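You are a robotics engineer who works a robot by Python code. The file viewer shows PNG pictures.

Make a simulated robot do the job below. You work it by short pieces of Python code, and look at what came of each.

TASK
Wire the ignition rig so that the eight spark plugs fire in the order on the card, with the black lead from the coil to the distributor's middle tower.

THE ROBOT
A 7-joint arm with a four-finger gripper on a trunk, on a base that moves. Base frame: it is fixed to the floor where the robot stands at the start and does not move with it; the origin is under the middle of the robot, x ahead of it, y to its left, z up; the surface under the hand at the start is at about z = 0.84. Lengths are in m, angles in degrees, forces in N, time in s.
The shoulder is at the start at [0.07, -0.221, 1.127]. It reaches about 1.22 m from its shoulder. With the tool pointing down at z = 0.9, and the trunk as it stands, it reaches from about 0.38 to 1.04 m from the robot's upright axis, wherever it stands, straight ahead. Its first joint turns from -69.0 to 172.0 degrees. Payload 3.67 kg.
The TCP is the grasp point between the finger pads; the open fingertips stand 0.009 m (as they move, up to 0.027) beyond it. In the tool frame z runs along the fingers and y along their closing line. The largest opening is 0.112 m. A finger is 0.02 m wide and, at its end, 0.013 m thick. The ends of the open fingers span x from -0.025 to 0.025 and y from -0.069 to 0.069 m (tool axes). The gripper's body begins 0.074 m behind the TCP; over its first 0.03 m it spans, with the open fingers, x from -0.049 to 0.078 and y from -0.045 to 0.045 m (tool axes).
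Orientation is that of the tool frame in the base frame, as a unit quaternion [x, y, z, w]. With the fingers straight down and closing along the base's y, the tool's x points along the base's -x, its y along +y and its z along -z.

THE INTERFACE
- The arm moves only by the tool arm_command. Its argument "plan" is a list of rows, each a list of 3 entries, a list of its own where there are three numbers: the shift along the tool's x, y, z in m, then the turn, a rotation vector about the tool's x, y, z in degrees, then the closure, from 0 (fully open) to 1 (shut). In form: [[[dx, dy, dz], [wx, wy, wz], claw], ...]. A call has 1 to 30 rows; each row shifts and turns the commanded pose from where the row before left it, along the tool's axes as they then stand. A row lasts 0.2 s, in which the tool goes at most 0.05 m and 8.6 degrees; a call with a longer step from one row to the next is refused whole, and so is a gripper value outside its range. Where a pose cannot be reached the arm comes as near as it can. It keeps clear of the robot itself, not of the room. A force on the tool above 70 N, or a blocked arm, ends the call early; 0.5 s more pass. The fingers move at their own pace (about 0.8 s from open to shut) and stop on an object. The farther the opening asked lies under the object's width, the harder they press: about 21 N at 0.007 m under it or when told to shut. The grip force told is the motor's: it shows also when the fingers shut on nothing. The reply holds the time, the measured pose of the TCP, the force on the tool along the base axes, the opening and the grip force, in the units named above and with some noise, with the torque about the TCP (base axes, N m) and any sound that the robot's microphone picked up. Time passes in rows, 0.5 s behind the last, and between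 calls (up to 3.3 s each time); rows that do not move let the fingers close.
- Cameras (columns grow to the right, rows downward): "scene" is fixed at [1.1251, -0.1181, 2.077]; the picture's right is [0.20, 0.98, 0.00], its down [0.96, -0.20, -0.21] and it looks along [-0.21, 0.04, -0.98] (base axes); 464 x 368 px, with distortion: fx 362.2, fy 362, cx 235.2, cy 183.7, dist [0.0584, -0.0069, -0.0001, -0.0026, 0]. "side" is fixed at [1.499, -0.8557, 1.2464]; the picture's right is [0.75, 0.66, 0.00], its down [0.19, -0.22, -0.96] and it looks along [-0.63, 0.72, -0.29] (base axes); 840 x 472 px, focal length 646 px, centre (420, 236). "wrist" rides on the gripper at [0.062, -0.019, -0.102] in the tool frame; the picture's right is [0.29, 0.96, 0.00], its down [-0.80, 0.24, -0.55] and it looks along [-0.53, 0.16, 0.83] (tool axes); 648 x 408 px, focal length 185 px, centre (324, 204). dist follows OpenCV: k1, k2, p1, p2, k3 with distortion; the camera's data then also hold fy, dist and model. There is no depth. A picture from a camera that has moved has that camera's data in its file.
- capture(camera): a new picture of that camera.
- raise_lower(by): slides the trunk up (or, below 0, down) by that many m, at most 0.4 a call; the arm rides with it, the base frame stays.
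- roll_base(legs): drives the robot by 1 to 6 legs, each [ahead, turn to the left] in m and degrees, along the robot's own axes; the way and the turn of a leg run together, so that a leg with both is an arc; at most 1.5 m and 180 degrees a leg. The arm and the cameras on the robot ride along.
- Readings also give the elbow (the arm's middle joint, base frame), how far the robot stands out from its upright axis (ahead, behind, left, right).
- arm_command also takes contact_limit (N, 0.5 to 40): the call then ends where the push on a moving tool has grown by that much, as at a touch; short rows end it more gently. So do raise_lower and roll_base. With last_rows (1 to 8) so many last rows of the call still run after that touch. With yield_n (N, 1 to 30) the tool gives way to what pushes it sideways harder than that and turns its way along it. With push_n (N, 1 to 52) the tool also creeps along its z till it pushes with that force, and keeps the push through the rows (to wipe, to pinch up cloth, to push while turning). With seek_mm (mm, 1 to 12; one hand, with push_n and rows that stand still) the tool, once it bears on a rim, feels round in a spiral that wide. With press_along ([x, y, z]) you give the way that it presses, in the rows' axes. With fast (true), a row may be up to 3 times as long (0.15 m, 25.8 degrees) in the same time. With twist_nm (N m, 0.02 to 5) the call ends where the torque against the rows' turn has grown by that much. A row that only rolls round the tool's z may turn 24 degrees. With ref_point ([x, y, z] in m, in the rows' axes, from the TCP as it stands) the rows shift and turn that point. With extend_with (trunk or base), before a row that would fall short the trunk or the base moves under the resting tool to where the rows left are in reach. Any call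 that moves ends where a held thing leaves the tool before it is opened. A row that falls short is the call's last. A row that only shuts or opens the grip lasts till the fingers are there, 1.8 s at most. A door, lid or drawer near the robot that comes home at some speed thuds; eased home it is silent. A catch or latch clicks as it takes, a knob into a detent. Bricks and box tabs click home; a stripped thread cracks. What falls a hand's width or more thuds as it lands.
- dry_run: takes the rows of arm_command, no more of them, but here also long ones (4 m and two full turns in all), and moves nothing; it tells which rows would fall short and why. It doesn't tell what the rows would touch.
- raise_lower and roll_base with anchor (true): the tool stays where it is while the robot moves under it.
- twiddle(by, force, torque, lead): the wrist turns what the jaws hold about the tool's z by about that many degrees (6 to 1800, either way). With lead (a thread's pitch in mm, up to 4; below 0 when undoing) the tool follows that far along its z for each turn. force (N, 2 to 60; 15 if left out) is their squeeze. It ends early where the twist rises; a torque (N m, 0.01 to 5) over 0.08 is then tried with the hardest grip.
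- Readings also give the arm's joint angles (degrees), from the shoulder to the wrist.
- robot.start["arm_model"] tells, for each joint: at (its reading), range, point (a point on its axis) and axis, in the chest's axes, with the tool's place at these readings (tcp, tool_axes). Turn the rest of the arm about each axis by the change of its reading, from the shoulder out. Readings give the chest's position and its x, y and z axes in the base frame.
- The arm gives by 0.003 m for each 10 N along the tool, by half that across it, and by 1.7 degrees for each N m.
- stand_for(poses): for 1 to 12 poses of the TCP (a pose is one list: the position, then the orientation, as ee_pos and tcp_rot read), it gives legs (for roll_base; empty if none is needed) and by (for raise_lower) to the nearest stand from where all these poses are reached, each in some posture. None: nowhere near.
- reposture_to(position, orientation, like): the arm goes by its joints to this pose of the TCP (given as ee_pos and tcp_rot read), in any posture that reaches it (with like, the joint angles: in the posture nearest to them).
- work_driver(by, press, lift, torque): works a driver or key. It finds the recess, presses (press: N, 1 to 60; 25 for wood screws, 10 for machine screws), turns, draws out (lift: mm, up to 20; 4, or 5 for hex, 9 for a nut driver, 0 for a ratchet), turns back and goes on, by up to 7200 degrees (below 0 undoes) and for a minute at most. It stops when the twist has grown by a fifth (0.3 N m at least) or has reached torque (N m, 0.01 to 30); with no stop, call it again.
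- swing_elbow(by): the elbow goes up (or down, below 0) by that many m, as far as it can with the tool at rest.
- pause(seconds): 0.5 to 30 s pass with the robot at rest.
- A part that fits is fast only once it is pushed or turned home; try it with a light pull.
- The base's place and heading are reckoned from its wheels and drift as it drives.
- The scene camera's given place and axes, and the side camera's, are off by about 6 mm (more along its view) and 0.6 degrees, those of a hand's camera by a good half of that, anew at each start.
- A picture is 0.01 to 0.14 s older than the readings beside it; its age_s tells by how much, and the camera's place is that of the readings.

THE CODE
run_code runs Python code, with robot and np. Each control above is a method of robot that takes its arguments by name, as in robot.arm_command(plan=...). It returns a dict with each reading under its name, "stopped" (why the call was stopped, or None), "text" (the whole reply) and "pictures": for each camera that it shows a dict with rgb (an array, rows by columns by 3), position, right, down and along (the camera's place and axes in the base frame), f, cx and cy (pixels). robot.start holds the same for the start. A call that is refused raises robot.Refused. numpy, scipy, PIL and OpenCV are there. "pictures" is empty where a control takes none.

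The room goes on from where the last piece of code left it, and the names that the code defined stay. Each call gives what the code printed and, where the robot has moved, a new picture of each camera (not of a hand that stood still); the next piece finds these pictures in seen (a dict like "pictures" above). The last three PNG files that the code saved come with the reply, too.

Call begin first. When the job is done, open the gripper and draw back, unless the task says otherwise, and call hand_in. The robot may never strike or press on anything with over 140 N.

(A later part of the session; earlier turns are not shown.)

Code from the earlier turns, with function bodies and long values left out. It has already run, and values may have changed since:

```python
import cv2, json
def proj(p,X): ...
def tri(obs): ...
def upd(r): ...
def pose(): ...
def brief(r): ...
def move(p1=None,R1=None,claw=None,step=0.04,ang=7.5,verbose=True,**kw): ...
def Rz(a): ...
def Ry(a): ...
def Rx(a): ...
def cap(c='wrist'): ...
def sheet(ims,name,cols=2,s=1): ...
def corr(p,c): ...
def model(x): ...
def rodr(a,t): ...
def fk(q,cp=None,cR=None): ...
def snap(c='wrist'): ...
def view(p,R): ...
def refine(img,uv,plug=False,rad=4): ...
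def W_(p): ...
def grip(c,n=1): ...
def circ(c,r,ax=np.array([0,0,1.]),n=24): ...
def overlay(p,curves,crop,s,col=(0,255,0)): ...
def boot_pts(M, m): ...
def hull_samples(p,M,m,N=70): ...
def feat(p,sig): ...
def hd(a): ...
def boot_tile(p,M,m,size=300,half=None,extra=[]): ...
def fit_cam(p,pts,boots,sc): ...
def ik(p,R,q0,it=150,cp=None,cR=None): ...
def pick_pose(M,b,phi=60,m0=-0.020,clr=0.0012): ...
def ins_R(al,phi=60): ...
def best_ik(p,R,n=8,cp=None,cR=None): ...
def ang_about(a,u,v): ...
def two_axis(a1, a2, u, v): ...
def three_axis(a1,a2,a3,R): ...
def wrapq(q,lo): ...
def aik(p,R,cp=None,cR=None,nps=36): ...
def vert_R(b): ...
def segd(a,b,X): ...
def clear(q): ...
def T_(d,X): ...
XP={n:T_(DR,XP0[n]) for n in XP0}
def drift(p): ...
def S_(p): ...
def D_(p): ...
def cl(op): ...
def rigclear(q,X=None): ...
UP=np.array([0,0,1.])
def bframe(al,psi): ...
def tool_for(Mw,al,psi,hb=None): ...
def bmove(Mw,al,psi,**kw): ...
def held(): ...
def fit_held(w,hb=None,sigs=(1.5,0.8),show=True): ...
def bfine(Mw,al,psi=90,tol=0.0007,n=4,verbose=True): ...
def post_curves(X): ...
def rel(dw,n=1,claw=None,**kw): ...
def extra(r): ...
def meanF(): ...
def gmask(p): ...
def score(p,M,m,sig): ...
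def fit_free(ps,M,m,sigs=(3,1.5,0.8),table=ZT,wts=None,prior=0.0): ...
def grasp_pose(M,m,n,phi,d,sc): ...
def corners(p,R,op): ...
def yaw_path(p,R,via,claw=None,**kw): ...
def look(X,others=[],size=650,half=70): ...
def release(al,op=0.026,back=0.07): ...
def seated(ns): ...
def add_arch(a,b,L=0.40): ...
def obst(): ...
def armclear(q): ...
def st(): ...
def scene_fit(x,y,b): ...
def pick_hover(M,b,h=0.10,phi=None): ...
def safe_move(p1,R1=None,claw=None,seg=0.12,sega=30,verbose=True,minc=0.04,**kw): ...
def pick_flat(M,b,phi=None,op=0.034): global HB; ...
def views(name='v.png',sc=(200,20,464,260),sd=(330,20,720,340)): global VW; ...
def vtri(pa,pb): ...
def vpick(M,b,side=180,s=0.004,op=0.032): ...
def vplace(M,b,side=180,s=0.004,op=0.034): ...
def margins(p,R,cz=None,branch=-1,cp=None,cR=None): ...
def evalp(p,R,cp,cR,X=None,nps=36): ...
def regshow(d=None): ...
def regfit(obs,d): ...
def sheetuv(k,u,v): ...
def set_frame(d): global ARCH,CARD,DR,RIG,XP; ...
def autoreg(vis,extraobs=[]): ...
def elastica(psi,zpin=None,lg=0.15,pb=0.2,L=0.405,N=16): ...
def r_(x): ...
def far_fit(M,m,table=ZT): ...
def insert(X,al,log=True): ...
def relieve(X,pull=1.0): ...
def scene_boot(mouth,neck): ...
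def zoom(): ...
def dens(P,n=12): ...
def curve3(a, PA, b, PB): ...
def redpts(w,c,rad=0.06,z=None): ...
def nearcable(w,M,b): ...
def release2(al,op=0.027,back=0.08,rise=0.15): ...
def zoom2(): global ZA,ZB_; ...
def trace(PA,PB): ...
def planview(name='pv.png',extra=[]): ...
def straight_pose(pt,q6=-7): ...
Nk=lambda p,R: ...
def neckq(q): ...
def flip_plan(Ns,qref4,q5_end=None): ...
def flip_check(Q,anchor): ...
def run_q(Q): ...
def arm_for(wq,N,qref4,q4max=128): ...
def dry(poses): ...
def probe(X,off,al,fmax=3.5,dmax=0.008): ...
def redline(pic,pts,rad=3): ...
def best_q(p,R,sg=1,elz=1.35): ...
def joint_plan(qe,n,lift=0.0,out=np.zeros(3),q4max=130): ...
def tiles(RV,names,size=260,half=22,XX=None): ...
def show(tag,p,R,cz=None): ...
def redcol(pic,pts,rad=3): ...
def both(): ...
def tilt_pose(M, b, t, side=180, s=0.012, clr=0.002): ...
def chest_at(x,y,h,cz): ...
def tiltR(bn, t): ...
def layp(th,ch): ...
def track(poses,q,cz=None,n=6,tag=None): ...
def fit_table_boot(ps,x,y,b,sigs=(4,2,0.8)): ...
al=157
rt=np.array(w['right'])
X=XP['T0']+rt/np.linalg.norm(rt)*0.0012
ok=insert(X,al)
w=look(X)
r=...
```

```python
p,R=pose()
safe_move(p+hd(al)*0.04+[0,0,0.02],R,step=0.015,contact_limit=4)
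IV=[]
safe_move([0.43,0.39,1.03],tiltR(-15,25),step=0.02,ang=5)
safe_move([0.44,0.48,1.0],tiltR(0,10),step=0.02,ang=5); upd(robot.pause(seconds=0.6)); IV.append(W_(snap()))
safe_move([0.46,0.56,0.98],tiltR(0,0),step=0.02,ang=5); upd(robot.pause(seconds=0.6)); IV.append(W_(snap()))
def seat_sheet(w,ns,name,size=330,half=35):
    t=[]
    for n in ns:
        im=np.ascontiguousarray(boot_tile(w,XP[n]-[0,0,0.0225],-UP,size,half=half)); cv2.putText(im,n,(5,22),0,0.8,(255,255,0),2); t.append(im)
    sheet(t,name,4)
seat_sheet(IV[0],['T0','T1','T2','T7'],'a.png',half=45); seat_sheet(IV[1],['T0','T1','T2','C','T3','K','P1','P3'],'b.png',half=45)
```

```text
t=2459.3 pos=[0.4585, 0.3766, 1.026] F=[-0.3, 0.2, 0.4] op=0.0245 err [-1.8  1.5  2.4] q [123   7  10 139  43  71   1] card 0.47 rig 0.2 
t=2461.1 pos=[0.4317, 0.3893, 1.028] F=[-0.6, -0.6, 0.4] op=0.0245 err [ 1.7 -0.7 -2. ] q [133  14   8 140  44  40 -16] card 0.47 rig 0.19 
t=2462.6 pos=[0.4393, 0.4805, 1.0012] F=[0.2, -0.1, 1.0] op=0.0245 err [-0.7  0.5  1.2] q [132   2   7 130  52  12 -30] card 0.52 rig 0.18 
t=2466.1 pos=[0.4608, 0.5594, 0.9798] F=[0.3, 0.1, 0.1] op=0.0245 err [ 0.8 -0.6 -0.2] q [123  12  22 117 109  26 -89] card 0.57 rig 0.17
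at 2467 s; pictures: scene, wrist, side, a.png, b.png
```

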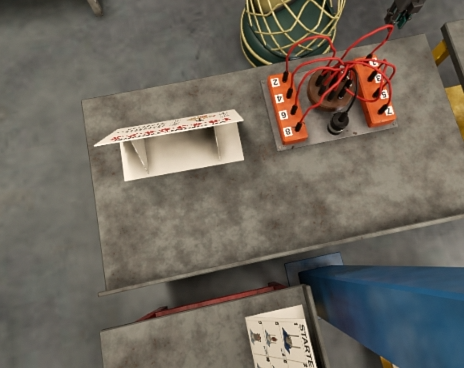

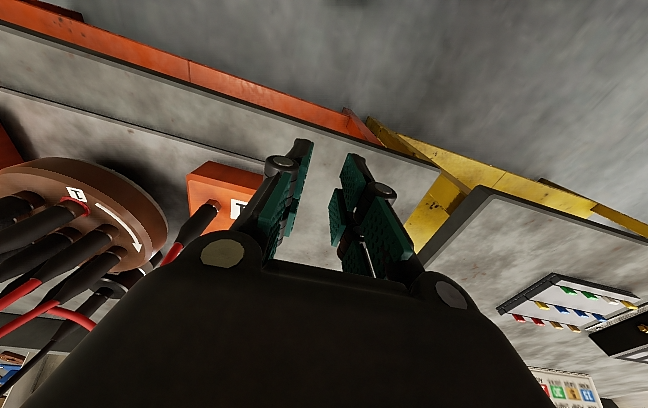

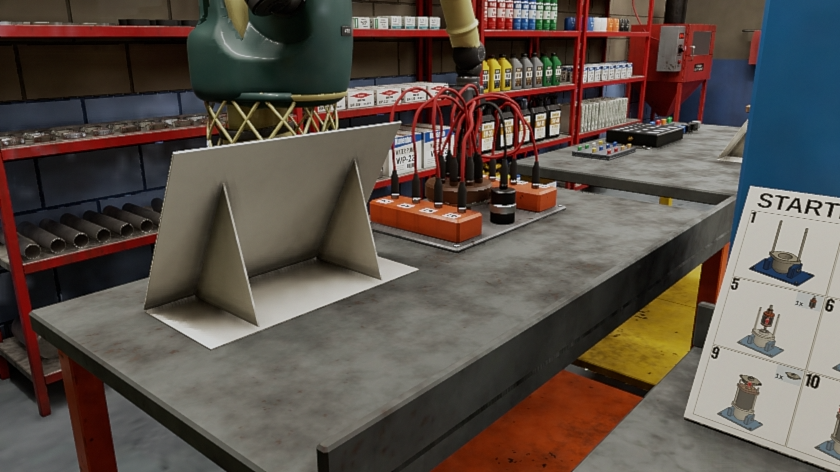

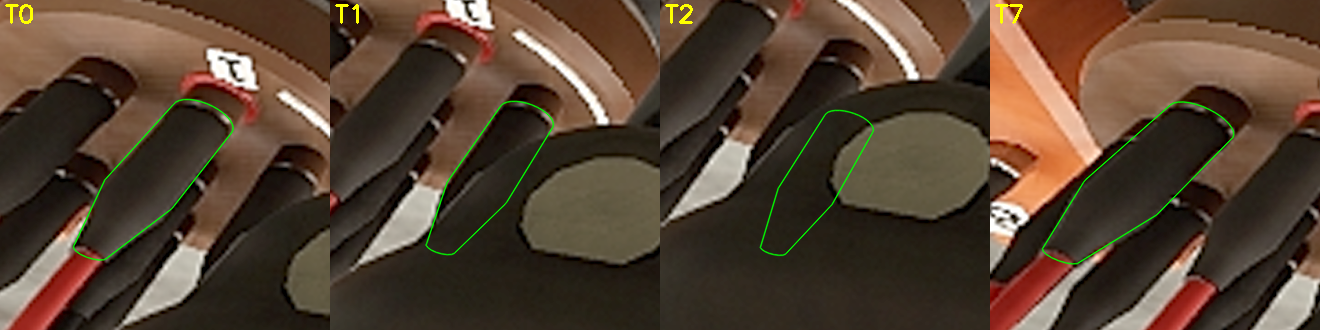

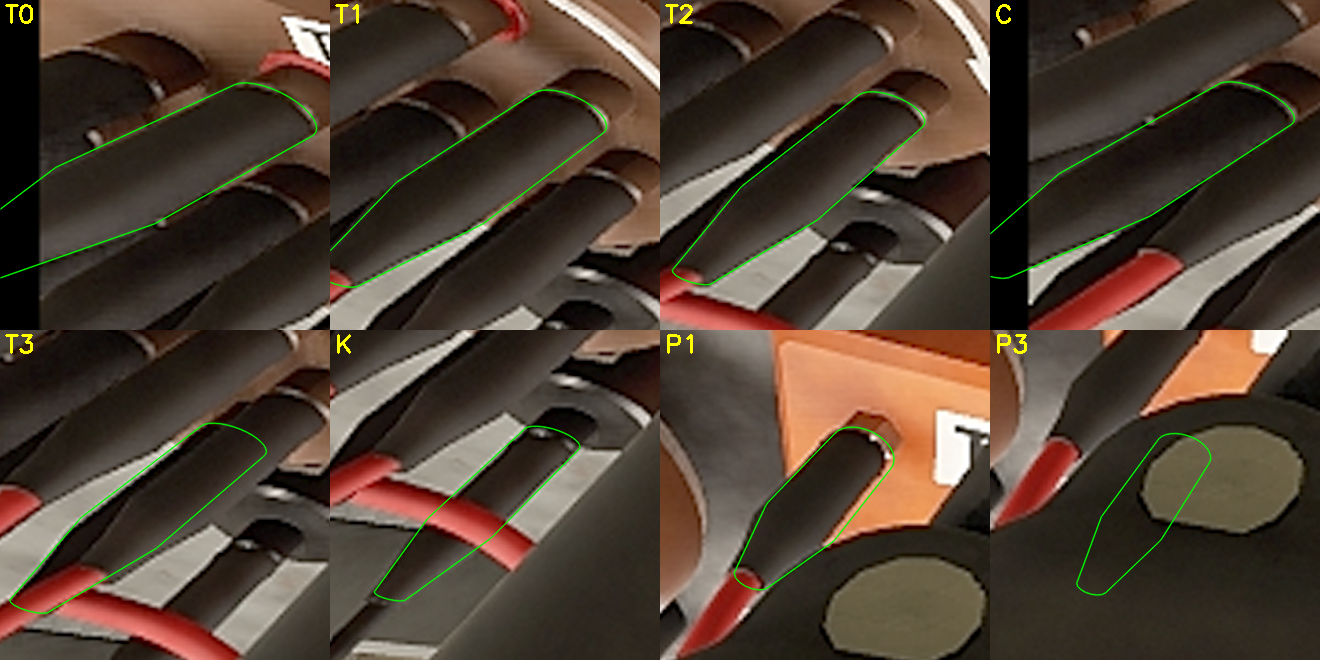

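```python
safe_move([0.40,0.58,1.10],tiltR(0,5),step=0.03)
safe_move([0.32,0.62,1.22],tiltR(0,0),step=0.03)
grip(0.0,3); r=upd(robot.pause(seconds=3)); print(brief(r),extra(r))
h=D_(snap('side')); t=[]
for n in ['P2','P4','P6','P8','P3','P5','P7','K','T3','T4','T5','T6']:
    im=np.ascontiguousarray(boot_tile(h,XP[n]-[0,0,0.0225],-UP,300,half=22)); cv2.putText(im,n,(5,22),0,0.8,(255,255,0),2); t.append(im)
sheet(t,'a.png',4); zoom2()
```

```text
t=2469.5 pos=[0.4024, 0.5798, 1.099] F=[-0.6, -0.2, 0.2] op=0.0245 err [ 2.4 -0.2 -1. ] q [138   9  26 128 110  28 -81] card 0.64 rig 0.28 
t=2471.8 pos=[0.3182, 0.6209, 1.2204] F=[0.2, 0.4, 0.0] op=0.0245 err [-1.8  0.9  0.4] q [146  15  41 131 128  42 -87] card 0.74 rig 0.42 
t=2473.2 pos=[0.3177, 0.6194, 1.2201] F=[0.2, -0.4, -0.1] T=[-0.02, -0.02, 0.01] op=0.1121 gf=0.1 stop=None
t=2476.2 pos=[0.3177, 0.6194, 1.2202] F=[-0.9, -0.7, 0.1] T=[0.01, 0.02, -0.01] op=0.1121 gf=0.2 stop=None []
at 2478 s; pictures: scene, wrist, side, a.png, za.png, zb.png
```

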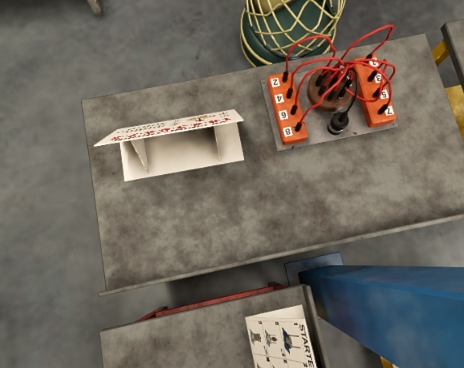

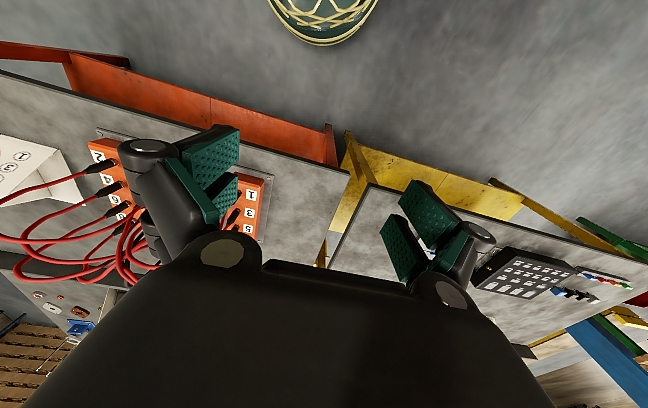

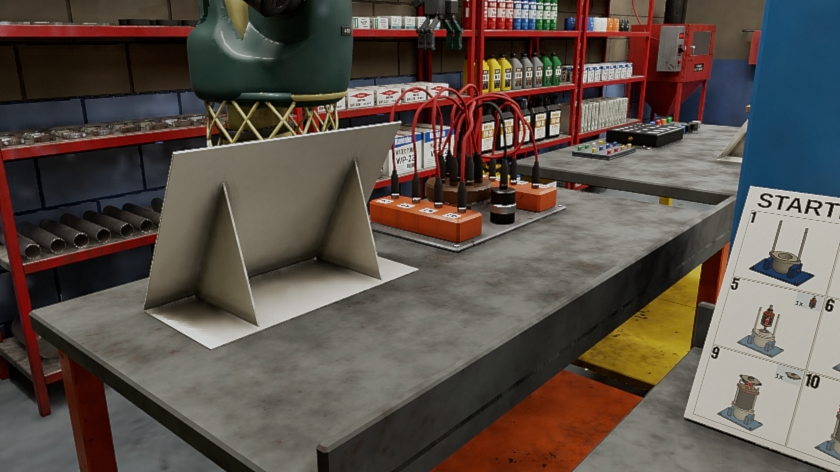

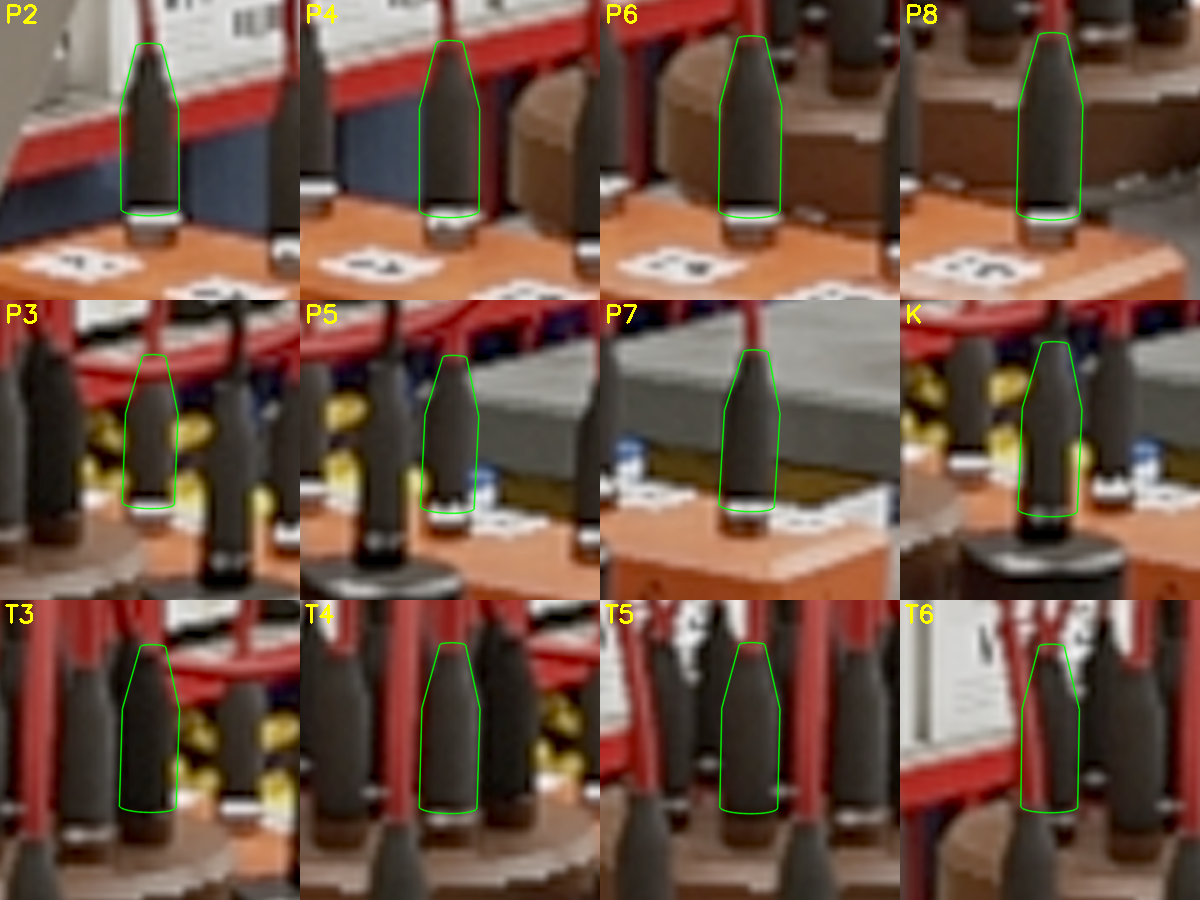

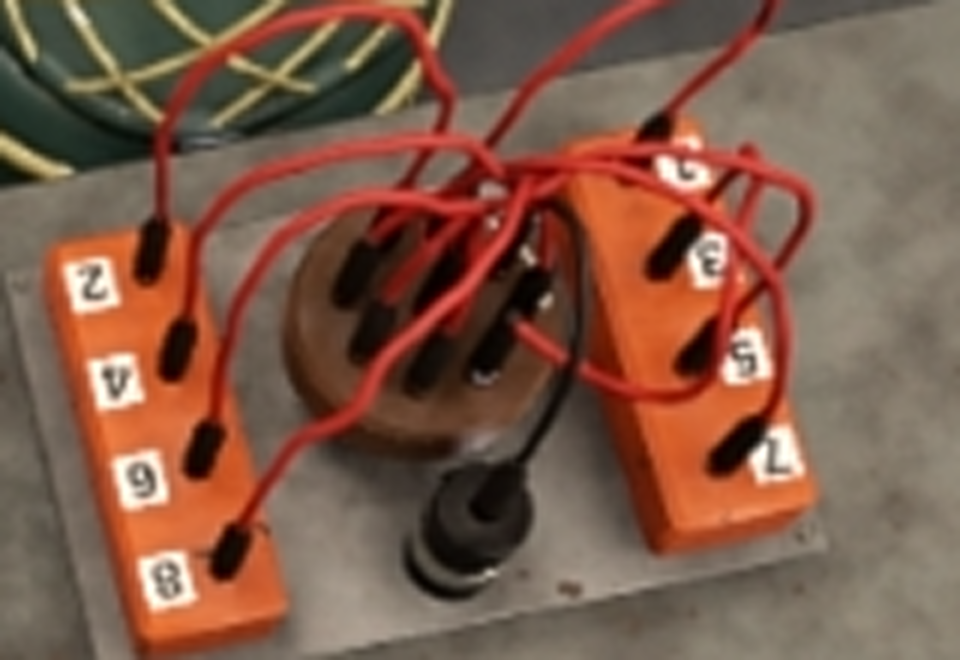

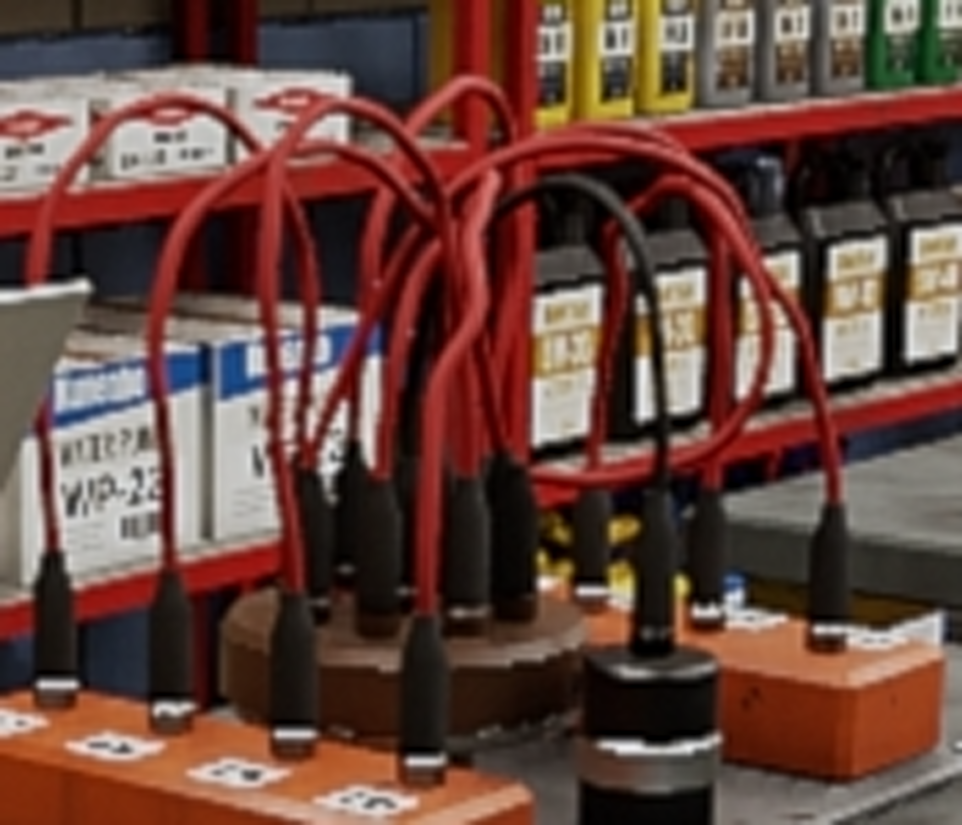

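Request:
hand_in()

```text
Handed in.
```

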